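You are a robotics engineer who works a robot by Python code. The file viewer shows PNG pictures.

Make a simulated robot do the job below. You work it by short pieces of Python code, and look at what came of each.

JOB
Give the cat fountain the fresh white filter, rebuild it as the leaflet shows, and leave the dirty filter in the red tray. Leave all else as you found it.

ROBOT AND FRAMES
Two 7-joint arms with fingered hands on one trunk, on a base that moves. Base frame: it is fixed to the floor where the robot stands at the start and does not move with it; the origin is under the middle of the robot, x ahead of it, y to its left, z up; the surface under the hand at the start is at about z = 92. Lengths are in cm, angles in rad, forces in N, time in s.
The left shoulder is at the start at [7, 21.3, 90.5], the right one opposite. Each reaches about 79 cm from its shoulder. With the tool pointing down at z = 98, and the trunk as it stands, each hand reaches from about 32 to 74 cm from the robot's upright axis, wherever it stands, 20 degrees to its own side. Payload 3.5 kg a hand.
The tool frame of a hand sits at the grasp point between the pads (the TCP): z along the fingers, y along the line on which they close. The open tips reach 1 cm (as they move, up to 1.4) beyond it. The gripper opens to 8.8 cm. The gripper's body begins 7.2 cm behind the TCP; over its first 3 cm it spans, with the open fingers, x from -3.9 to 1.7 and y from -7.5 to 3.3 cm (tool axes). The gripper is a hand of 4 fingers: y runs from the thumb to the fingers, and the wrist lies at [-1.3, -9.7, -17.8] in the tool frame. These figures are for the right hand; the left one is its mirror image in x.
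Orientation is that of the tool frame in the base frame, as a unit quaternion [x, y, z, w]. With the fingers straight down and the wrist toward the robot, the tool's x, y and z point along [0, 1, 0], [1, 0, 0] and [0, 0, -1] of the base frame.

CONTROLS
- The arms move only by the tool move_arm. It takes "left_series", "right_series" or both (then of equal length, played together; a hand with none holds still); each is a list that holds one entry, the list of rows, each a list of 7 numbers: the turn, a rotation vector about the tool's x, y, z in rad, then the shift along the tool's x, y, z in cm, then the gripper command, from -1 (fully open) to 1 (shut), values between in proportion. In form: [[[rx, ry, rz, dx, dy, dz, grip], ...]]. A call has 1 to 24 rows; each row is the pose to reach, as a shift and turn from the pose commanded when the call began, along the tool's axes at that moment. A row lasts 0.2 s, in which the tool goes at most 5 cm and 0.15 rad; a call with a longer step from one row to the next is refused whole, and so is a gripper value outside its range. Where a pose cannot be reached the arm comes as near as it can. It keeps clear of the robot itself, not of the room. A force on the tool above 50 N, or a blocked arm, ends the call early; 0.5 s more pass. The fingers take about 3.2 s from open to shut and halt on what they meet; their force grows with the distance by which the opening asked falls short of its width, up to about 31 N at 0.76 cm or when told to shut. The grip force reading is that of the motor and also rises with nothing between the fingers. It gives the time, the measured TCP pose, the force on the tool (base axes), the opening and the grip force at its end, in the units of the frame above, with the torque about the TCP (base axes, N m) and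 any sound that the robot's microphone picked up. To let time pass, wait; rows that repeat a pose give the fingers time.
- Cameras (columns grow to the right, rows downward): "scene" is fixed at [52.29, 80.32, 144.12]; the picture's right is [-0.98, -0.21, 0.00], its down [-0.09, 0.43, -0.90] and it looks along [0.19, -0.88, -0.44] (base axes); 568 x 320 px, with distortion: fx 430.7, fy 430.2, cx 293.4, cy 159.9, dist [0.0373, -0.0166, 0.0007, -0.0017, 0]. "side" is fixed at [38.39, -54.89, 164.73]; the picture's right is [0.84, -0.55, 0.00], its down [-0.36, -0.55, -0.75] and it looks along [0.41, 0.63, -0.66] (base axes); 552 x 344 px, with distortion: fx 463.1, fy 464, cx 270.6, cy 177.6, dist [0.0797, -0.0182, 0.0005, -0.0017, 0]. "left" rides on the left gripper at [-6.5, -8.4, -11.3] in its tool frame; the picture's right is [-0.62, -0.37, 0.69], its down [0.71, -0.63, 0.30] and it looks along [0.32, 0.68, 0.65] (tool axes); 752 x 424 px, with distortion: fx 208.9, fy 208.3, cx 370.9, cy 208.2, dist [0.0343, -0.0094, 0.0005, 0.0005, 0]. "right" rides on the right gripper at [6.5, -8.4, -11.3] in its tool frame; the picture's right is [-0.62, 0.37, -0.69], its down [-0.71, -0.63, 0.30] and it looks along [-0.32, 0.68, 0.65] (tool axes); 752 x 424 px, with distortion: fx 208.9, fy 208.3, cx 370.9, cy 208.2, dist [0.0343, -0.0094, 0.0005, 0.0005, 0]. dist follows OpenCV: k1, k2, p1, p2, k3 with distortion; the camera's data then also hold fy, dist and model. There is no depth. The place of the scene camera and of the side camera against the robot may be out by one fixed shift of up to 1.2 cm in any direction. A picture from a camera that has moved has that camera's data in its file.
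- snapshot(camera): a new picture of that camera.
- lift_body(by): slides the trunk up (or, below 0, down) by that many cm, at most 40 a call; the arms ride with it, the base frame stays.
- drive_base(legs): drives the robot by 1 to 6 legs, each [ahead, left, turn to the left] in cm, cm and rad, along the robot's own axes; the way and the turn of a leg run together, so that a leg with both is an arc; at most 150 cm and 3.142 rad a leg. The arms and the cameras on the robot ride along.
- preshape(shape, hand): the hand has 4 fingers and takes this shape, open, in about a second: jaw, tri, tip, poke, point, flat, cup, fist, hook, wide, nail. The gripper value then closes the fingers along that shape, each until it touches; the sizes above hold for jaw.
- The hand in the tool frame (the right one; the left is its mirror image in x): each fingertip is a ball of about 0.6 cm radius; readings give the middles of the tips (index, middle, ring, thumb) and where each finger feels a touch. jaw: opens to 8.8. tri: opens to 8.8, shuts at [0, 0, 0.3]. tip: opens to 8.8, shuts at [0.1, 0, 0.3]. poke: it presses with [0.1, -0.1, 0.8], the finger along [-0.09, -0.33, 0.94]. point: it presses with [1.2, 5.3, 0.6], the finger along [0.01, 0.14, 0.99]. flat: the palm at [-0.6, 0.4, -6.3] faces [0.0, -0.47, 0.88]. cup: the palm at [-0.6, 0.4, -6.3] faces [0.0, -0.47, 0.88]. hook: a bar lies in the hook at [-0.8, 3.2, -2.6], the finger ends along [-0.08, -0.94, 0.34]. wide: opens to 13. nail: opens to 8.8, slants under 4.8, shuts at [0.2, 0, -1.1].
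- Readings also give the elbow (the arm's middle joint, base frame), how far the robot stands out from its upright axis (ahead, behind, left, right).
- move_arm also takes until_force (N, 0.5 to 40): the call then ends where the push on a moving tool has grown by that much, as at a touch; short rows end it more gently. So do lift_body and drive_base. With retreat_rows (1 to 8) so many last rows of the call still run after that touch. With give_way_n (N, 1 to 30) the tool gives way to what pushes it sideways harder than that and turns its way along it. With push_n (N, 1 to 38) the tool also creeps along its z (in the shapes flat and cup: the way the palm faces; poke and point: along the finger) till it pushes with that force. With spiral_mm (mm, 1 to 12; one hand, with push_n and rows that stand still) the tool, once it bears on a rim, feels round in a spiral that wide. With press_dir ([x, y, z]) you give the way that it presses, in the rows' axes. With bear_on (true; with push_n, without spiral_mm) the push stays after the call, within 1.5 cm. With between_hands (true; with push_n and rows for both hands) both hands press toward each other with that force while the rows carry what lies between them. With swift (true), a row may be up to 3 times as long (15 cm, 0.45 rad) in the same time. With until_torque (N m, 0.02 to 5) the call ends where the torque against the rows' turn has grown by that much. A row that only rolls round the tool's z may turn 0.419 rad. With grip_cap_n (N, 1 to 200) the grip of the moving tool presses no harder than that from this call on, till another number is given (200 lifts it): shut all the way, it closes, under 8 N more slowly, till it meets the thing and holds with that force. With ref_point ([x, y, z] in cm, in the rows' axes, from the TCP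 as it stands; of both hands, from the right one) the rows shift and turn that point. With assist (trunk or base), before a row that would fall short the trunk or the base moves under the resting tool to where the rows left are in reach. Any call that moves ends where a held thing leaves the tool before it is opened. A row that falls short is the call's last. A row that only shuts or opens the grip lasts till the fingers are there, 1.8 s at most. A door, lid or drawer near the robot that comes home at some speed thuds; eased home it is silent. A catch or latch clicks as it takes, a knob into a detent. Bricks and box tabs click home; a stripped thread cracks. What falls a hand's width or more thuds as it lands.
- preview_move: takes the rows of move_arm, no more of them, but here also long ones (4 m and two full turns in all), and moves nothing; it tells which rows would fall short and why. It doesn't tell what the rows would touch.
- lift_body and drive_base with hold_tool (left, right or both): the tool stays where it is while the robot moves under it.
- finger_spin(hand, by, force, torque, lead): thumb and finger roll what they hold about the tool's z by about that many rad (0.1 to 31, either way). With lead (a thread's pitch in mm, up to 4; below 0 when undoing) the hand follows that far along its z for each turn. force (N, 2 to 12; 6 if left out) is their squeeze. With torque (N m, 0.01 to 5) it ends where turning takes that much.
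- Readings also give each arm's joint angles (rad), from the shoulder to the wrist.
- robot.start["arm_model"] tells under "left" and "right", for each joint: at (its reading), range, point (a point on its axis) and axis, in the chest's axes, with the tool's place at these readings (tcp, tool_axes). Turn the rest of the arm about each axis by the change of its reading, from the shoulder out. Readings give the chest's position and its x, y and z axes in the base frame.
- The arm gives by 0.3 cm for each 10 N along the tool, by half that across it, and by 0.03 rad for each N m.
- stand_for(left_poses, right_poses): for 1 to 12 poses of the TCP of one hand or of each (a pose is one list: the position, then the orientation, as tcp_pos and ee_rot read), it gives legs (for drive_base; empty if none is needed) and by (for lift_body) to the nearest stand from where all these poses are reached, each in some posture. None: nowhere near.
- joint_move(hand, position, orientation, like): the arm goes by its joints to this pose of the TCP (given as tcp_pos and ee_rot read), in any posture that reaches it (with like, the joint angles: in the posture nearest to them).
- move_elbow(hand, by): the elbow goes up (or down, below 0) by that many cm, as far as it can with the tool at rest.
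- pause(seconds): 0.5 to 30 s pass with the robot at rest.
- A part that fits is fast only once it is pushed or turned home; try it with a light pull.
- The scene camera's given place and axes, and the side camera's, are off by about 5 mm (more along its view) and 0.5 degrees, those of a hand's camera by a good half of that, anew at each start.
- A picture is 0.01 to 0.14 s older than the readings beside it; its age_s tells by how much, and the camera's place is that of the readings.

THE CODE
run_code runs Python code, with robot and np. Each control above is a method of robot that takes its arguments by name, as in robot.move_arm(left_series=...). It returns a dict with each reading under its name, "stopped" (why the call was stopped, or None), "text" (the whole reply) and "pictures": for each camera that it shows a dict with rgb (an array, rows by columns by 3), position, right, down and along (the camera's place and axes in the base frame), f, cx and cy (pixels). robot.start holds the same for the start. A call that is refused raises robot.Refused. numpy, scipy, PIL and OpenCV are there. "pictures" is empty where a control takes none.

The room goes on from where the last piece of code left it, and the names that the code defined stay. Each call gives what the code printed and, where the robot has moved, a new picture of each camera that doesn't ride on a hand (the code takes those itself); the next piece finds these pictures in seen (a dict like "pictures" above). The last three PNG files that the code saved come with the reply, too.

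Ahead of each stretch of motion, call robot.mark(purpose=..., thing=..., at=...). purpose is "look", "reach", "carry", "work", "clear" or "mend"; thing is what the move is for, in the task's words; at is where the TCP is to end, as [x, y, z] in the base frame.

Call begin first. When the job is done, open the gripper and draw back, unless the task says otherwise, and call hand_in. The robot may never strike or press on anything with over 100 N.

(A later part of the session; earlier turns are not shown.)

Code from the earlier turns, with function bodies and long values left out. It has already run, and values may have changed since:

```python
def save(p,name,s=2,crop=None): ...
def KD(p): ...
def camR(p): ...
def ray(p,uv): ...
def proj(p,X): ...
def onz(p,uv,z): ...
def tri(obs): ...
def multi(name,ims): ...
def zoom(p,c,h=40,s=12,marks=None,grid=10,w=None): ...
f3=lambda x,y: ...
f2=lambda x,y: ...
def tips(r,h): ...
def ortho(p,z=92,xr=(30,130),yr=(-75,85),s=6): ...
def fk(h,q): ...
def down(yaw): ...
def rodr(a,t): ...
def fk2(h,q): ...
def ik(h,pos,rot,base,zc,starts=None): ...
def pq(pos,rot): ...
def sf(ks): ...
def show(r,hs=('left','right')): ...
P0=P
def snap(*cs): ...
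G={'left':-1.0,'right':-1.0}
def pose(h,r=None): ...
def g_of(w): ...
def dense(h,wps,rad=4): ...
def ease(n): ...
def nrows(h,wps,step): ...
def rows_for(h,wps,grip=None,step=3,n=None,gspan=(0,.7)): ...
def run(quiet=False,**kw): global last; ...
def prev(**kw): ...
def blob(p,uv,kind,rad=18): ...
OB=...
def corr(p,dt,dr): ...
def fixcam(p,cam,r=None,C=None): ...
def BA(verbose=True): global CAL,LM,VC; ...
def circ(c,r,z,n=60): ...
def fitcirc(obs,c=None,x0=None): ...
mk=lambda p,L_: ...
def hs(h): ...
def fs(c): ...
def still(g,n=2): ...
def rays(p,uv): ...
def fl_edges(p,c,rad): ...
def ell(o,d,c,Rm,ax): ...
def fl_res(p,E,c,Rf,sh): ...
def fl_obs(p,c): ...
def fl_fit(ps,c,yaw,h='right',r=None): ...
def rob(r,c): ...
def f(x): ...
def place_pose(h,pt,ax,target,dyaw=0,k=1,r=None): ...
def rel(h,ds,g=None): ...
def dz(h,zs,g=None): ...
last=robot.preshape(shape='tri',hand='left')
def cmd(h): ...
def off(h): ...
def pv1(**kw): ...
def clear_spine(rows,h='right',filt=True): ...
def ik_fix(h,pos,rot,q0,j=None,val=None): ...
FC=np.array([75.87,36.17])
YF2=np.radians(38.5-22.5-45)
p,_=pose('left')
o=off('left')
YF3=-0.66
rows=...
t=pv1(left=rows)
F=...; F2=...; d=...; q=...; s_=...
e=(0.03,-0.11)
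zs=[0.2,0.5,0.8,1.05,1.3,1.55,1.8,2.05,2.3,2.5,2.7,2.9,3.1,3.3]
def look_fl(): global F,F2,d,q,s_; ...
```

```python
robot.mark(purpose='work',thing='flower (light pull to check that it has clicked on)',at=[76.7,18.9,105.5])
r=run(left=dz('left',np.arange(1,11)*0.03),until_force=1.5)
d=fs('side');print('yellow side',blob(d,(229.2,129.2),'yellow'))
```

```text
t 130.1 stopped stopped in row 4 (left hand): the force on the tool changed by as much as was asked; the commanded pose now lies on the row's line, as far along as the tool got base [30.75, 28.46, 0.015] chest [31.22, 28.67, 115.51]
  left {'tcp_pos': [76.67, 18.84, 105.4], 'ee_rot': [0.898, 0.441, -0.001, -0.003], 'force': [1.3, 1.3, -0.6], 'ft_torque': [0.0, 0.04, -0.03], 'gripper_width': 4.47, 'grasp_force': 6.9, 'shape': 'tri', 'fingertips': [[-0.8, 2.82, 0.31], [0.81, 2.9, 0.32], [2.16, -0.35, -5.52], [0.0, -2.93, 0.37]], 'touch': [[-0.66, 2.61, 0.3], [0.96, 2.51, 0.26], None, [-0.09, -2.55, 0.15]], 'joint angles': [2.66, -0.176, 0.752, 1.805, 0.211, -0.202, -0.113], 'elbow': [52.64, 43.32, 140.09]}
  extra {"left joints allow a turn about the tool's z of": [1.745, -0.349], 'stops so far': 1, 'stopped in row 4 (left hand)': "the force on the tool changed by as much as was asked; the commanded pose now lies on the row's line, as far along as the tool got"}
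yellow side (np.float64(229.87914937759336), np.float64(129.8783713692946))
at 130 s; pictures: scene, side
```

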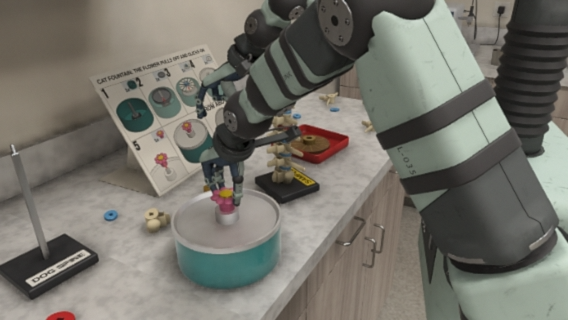

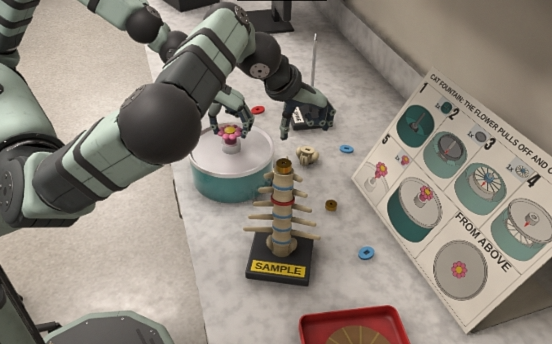

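```python
p,_=pose('left');g=g_of(7.2);G['left']=g
for W in (((79,42,114),-0.45),((83,44,113),-0.45),((87,44,111),-0.4)):
    rl=still(g_of(5.8),1)+still(g,1)+rows_for('left',[(p+[0,0,6.5],YF3,3),W],grip=-1,step=2.5)
    rr=[[0,0,0,0,0,0,-1.0]]*len(rl)
    t=pv1(left=rl,right=rr);print(W,t)
    if t.startswith('every'): break
robot.mark(purpose='clear',thing='flower',at=list(W[0]))
r=run(left=rl,right=rr)
PE=snap('scene','side','left','right')
multi('z1.png',[zoom(PE['scene'],(200,190),130,3,w=200,grid=1000),zoom(P0['scene'],(200,190),130,3,w=200,grid=1000)])
multi('z2.png',[zoom(PE['side'],(330,190),154,3,w=160,grid=1000),zoom(P0['side'],(330,190),154,3,w=160,grid=1000)])
save(PE['left'],'left.png',2)
print(blob(PE['side'],(229.2,129.2),'yellow'),OB['flower']['D'])
```

```text
((79, 42, 114), -0.45) every row is in reach
t 135.6 stopped None base [30.75, 28.46, 0.015] chest [31.12, 28.81, 115.53]
  left {'tcp_pos': [79.06, 42.03, 113.49], 'ee_rot': [0.848, 0.53, 0.001, 0.001], 'force': [0.0, 0.2, -0.4], 'ft_torque': [0.01, -0.01, 0.02], 'gripper_width': 7.97, 'grasp_force': 0.0, 'shape': 'tri', 'fingertips': [[-0.71, 4.84, 0.18], [0.8, 5.01, 0.45], [2.09, -0.58, -4.7], [0.01, -5.04, 0.1]], 'joint angles': [2.937, 0.305, 0.379, 1.988, 0.22, -0.401, -0.415], 'elbow': [45.66, 58.14, 142.96]}
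  right {'tcp_pos': [83.89, 1.93, 113.06], 'ee_rot': [0.757, 0.653, 0.001, 0.002], 'force': [0.5, -0.1, -1.2], 'ft_torque': [0.02, 0.02, 0.01], 'gripper_width': 8.59, 'grasp_force': 0.1, 'shape': 'tri', 'fingertips': [[0.79, 4.93, 0.18], [-0.74, 4.96, 0.22], [-2.08, -0.61, -4.7], [-0.04, -5.0, 0.11]], 'joint angles': [2.597, 0.775, 0.916, 1.801, 1.225, -0.12, -0.476], 'elbow': [51.88, -10.96, 133.92]}
  extra {"left joints allow a turn about the tool's z of": [2.443, -1.571], "right joints allow a turn about the tool's z of": [1.571, -2.618], 'stops so far': 1}
(np.float64(229.55199707744765), np.float64(129.96188504627375)) (np.float64(229.68122807017545), np.float64(130.07657894736843))
at 138 s; pictures: scene, side, z2.png, left.png
```

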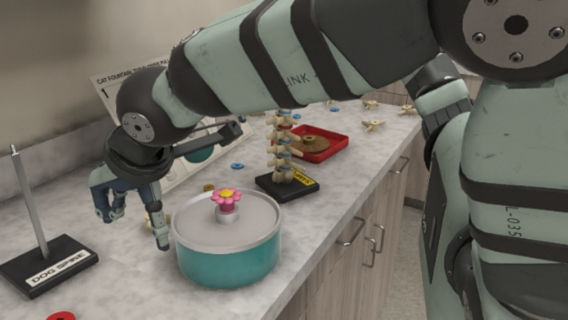

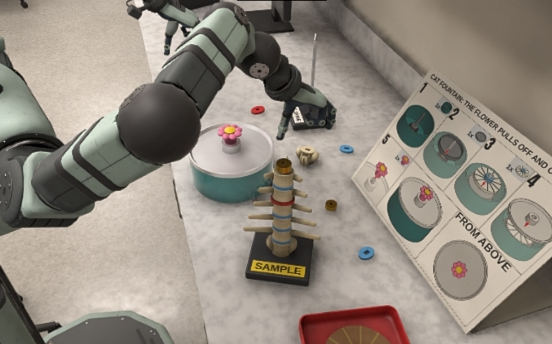

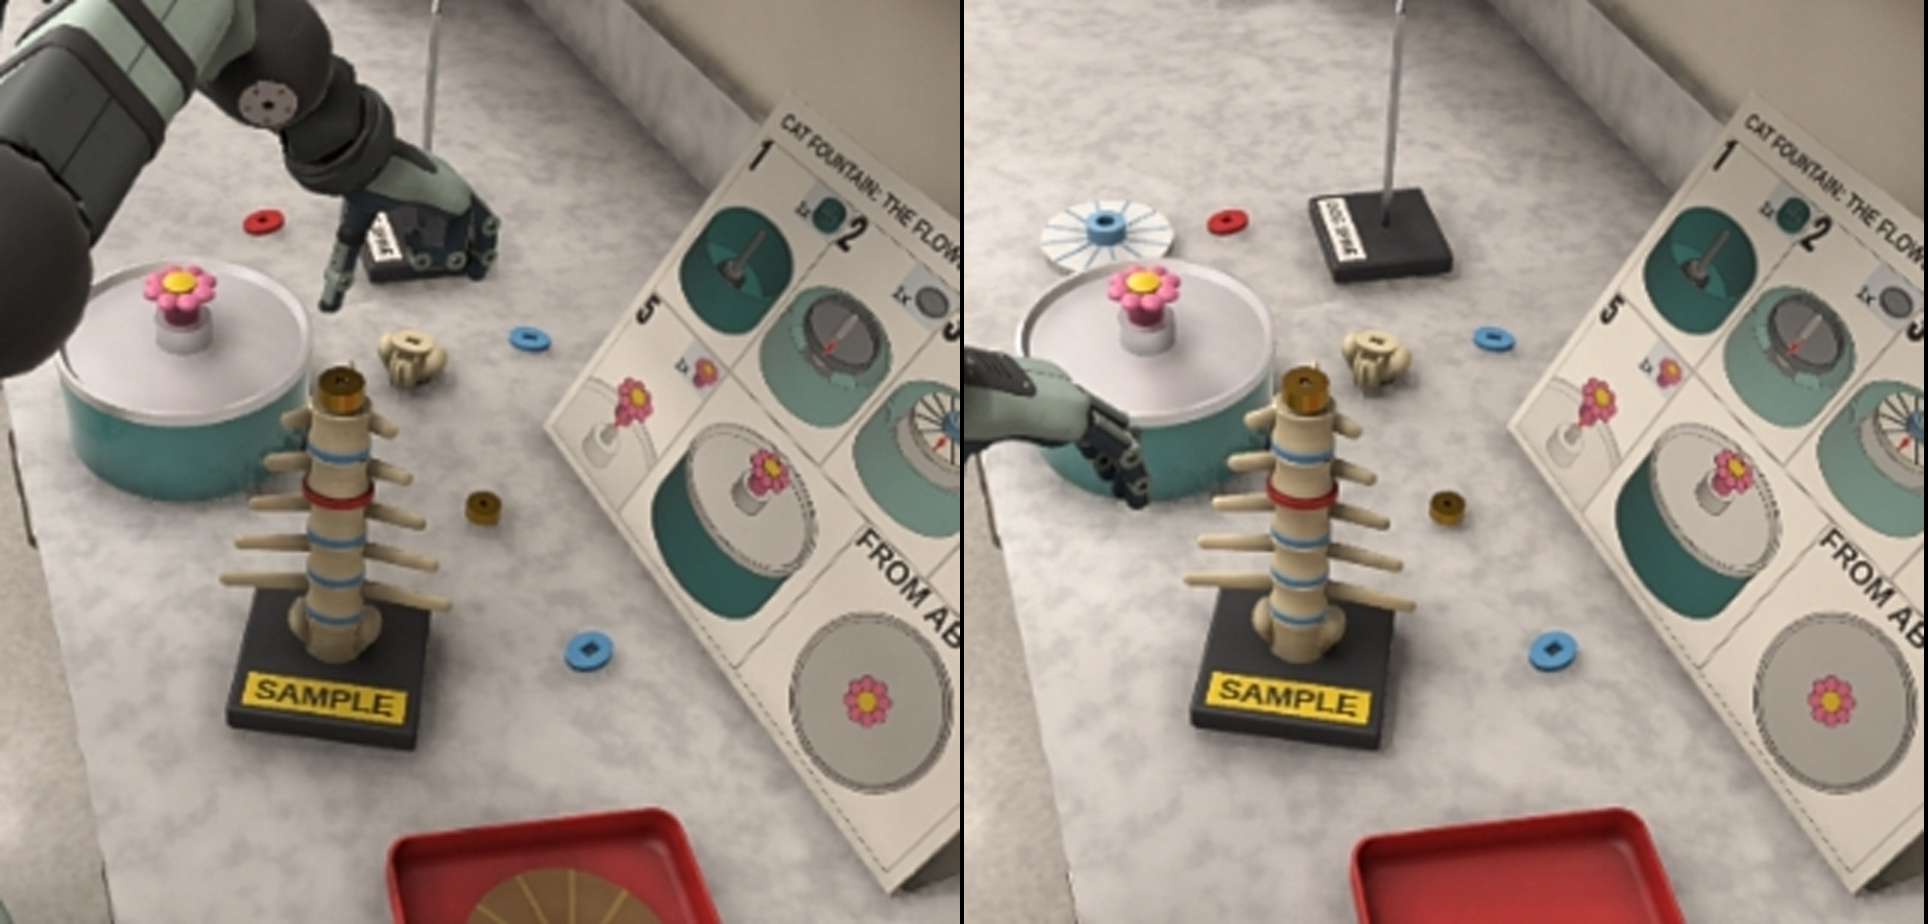

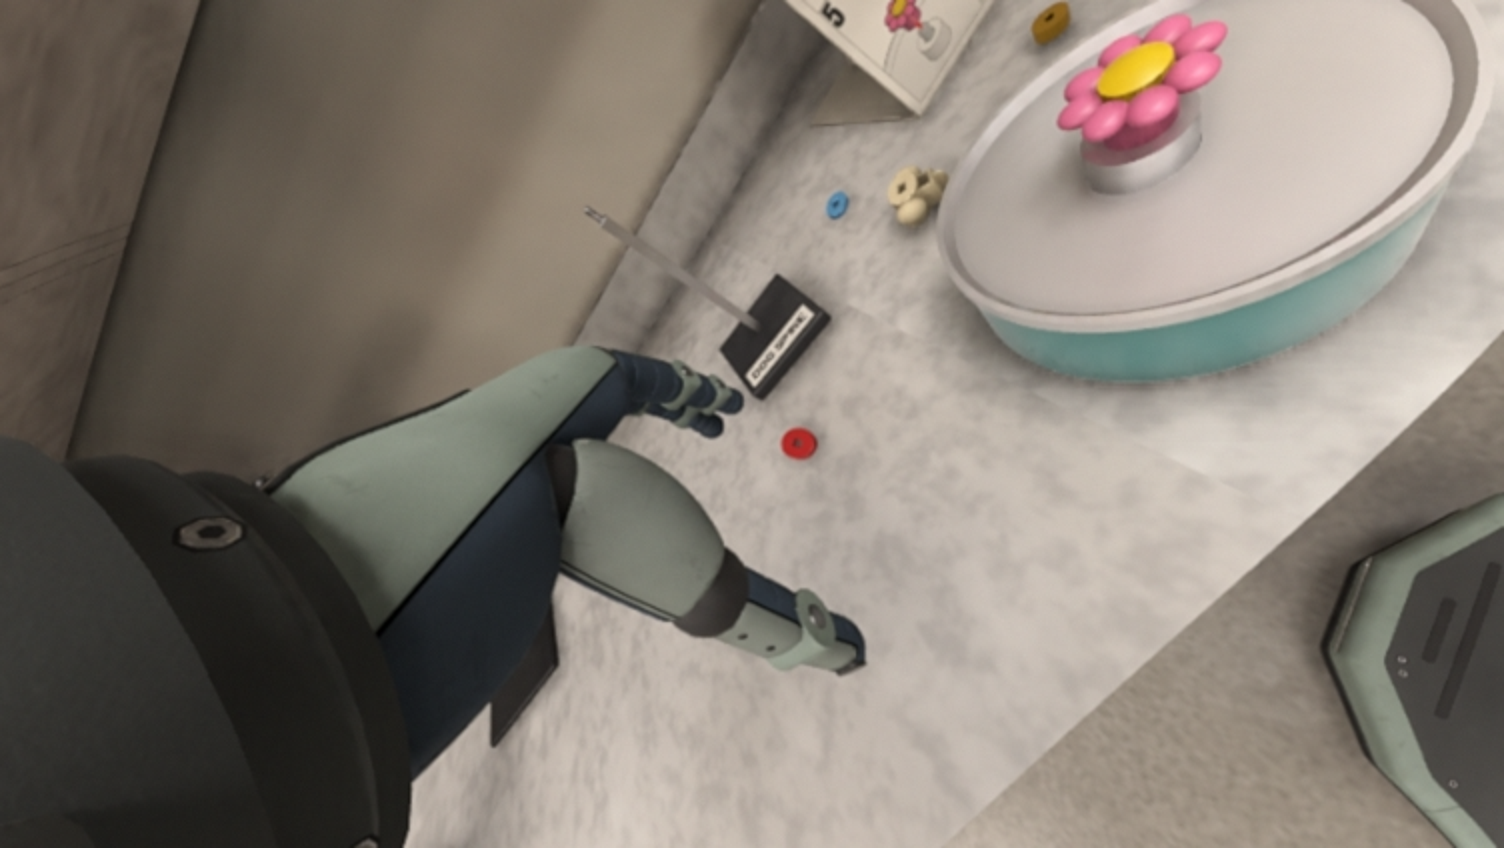

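Request:
hand_in()

```text
Handed in.
```

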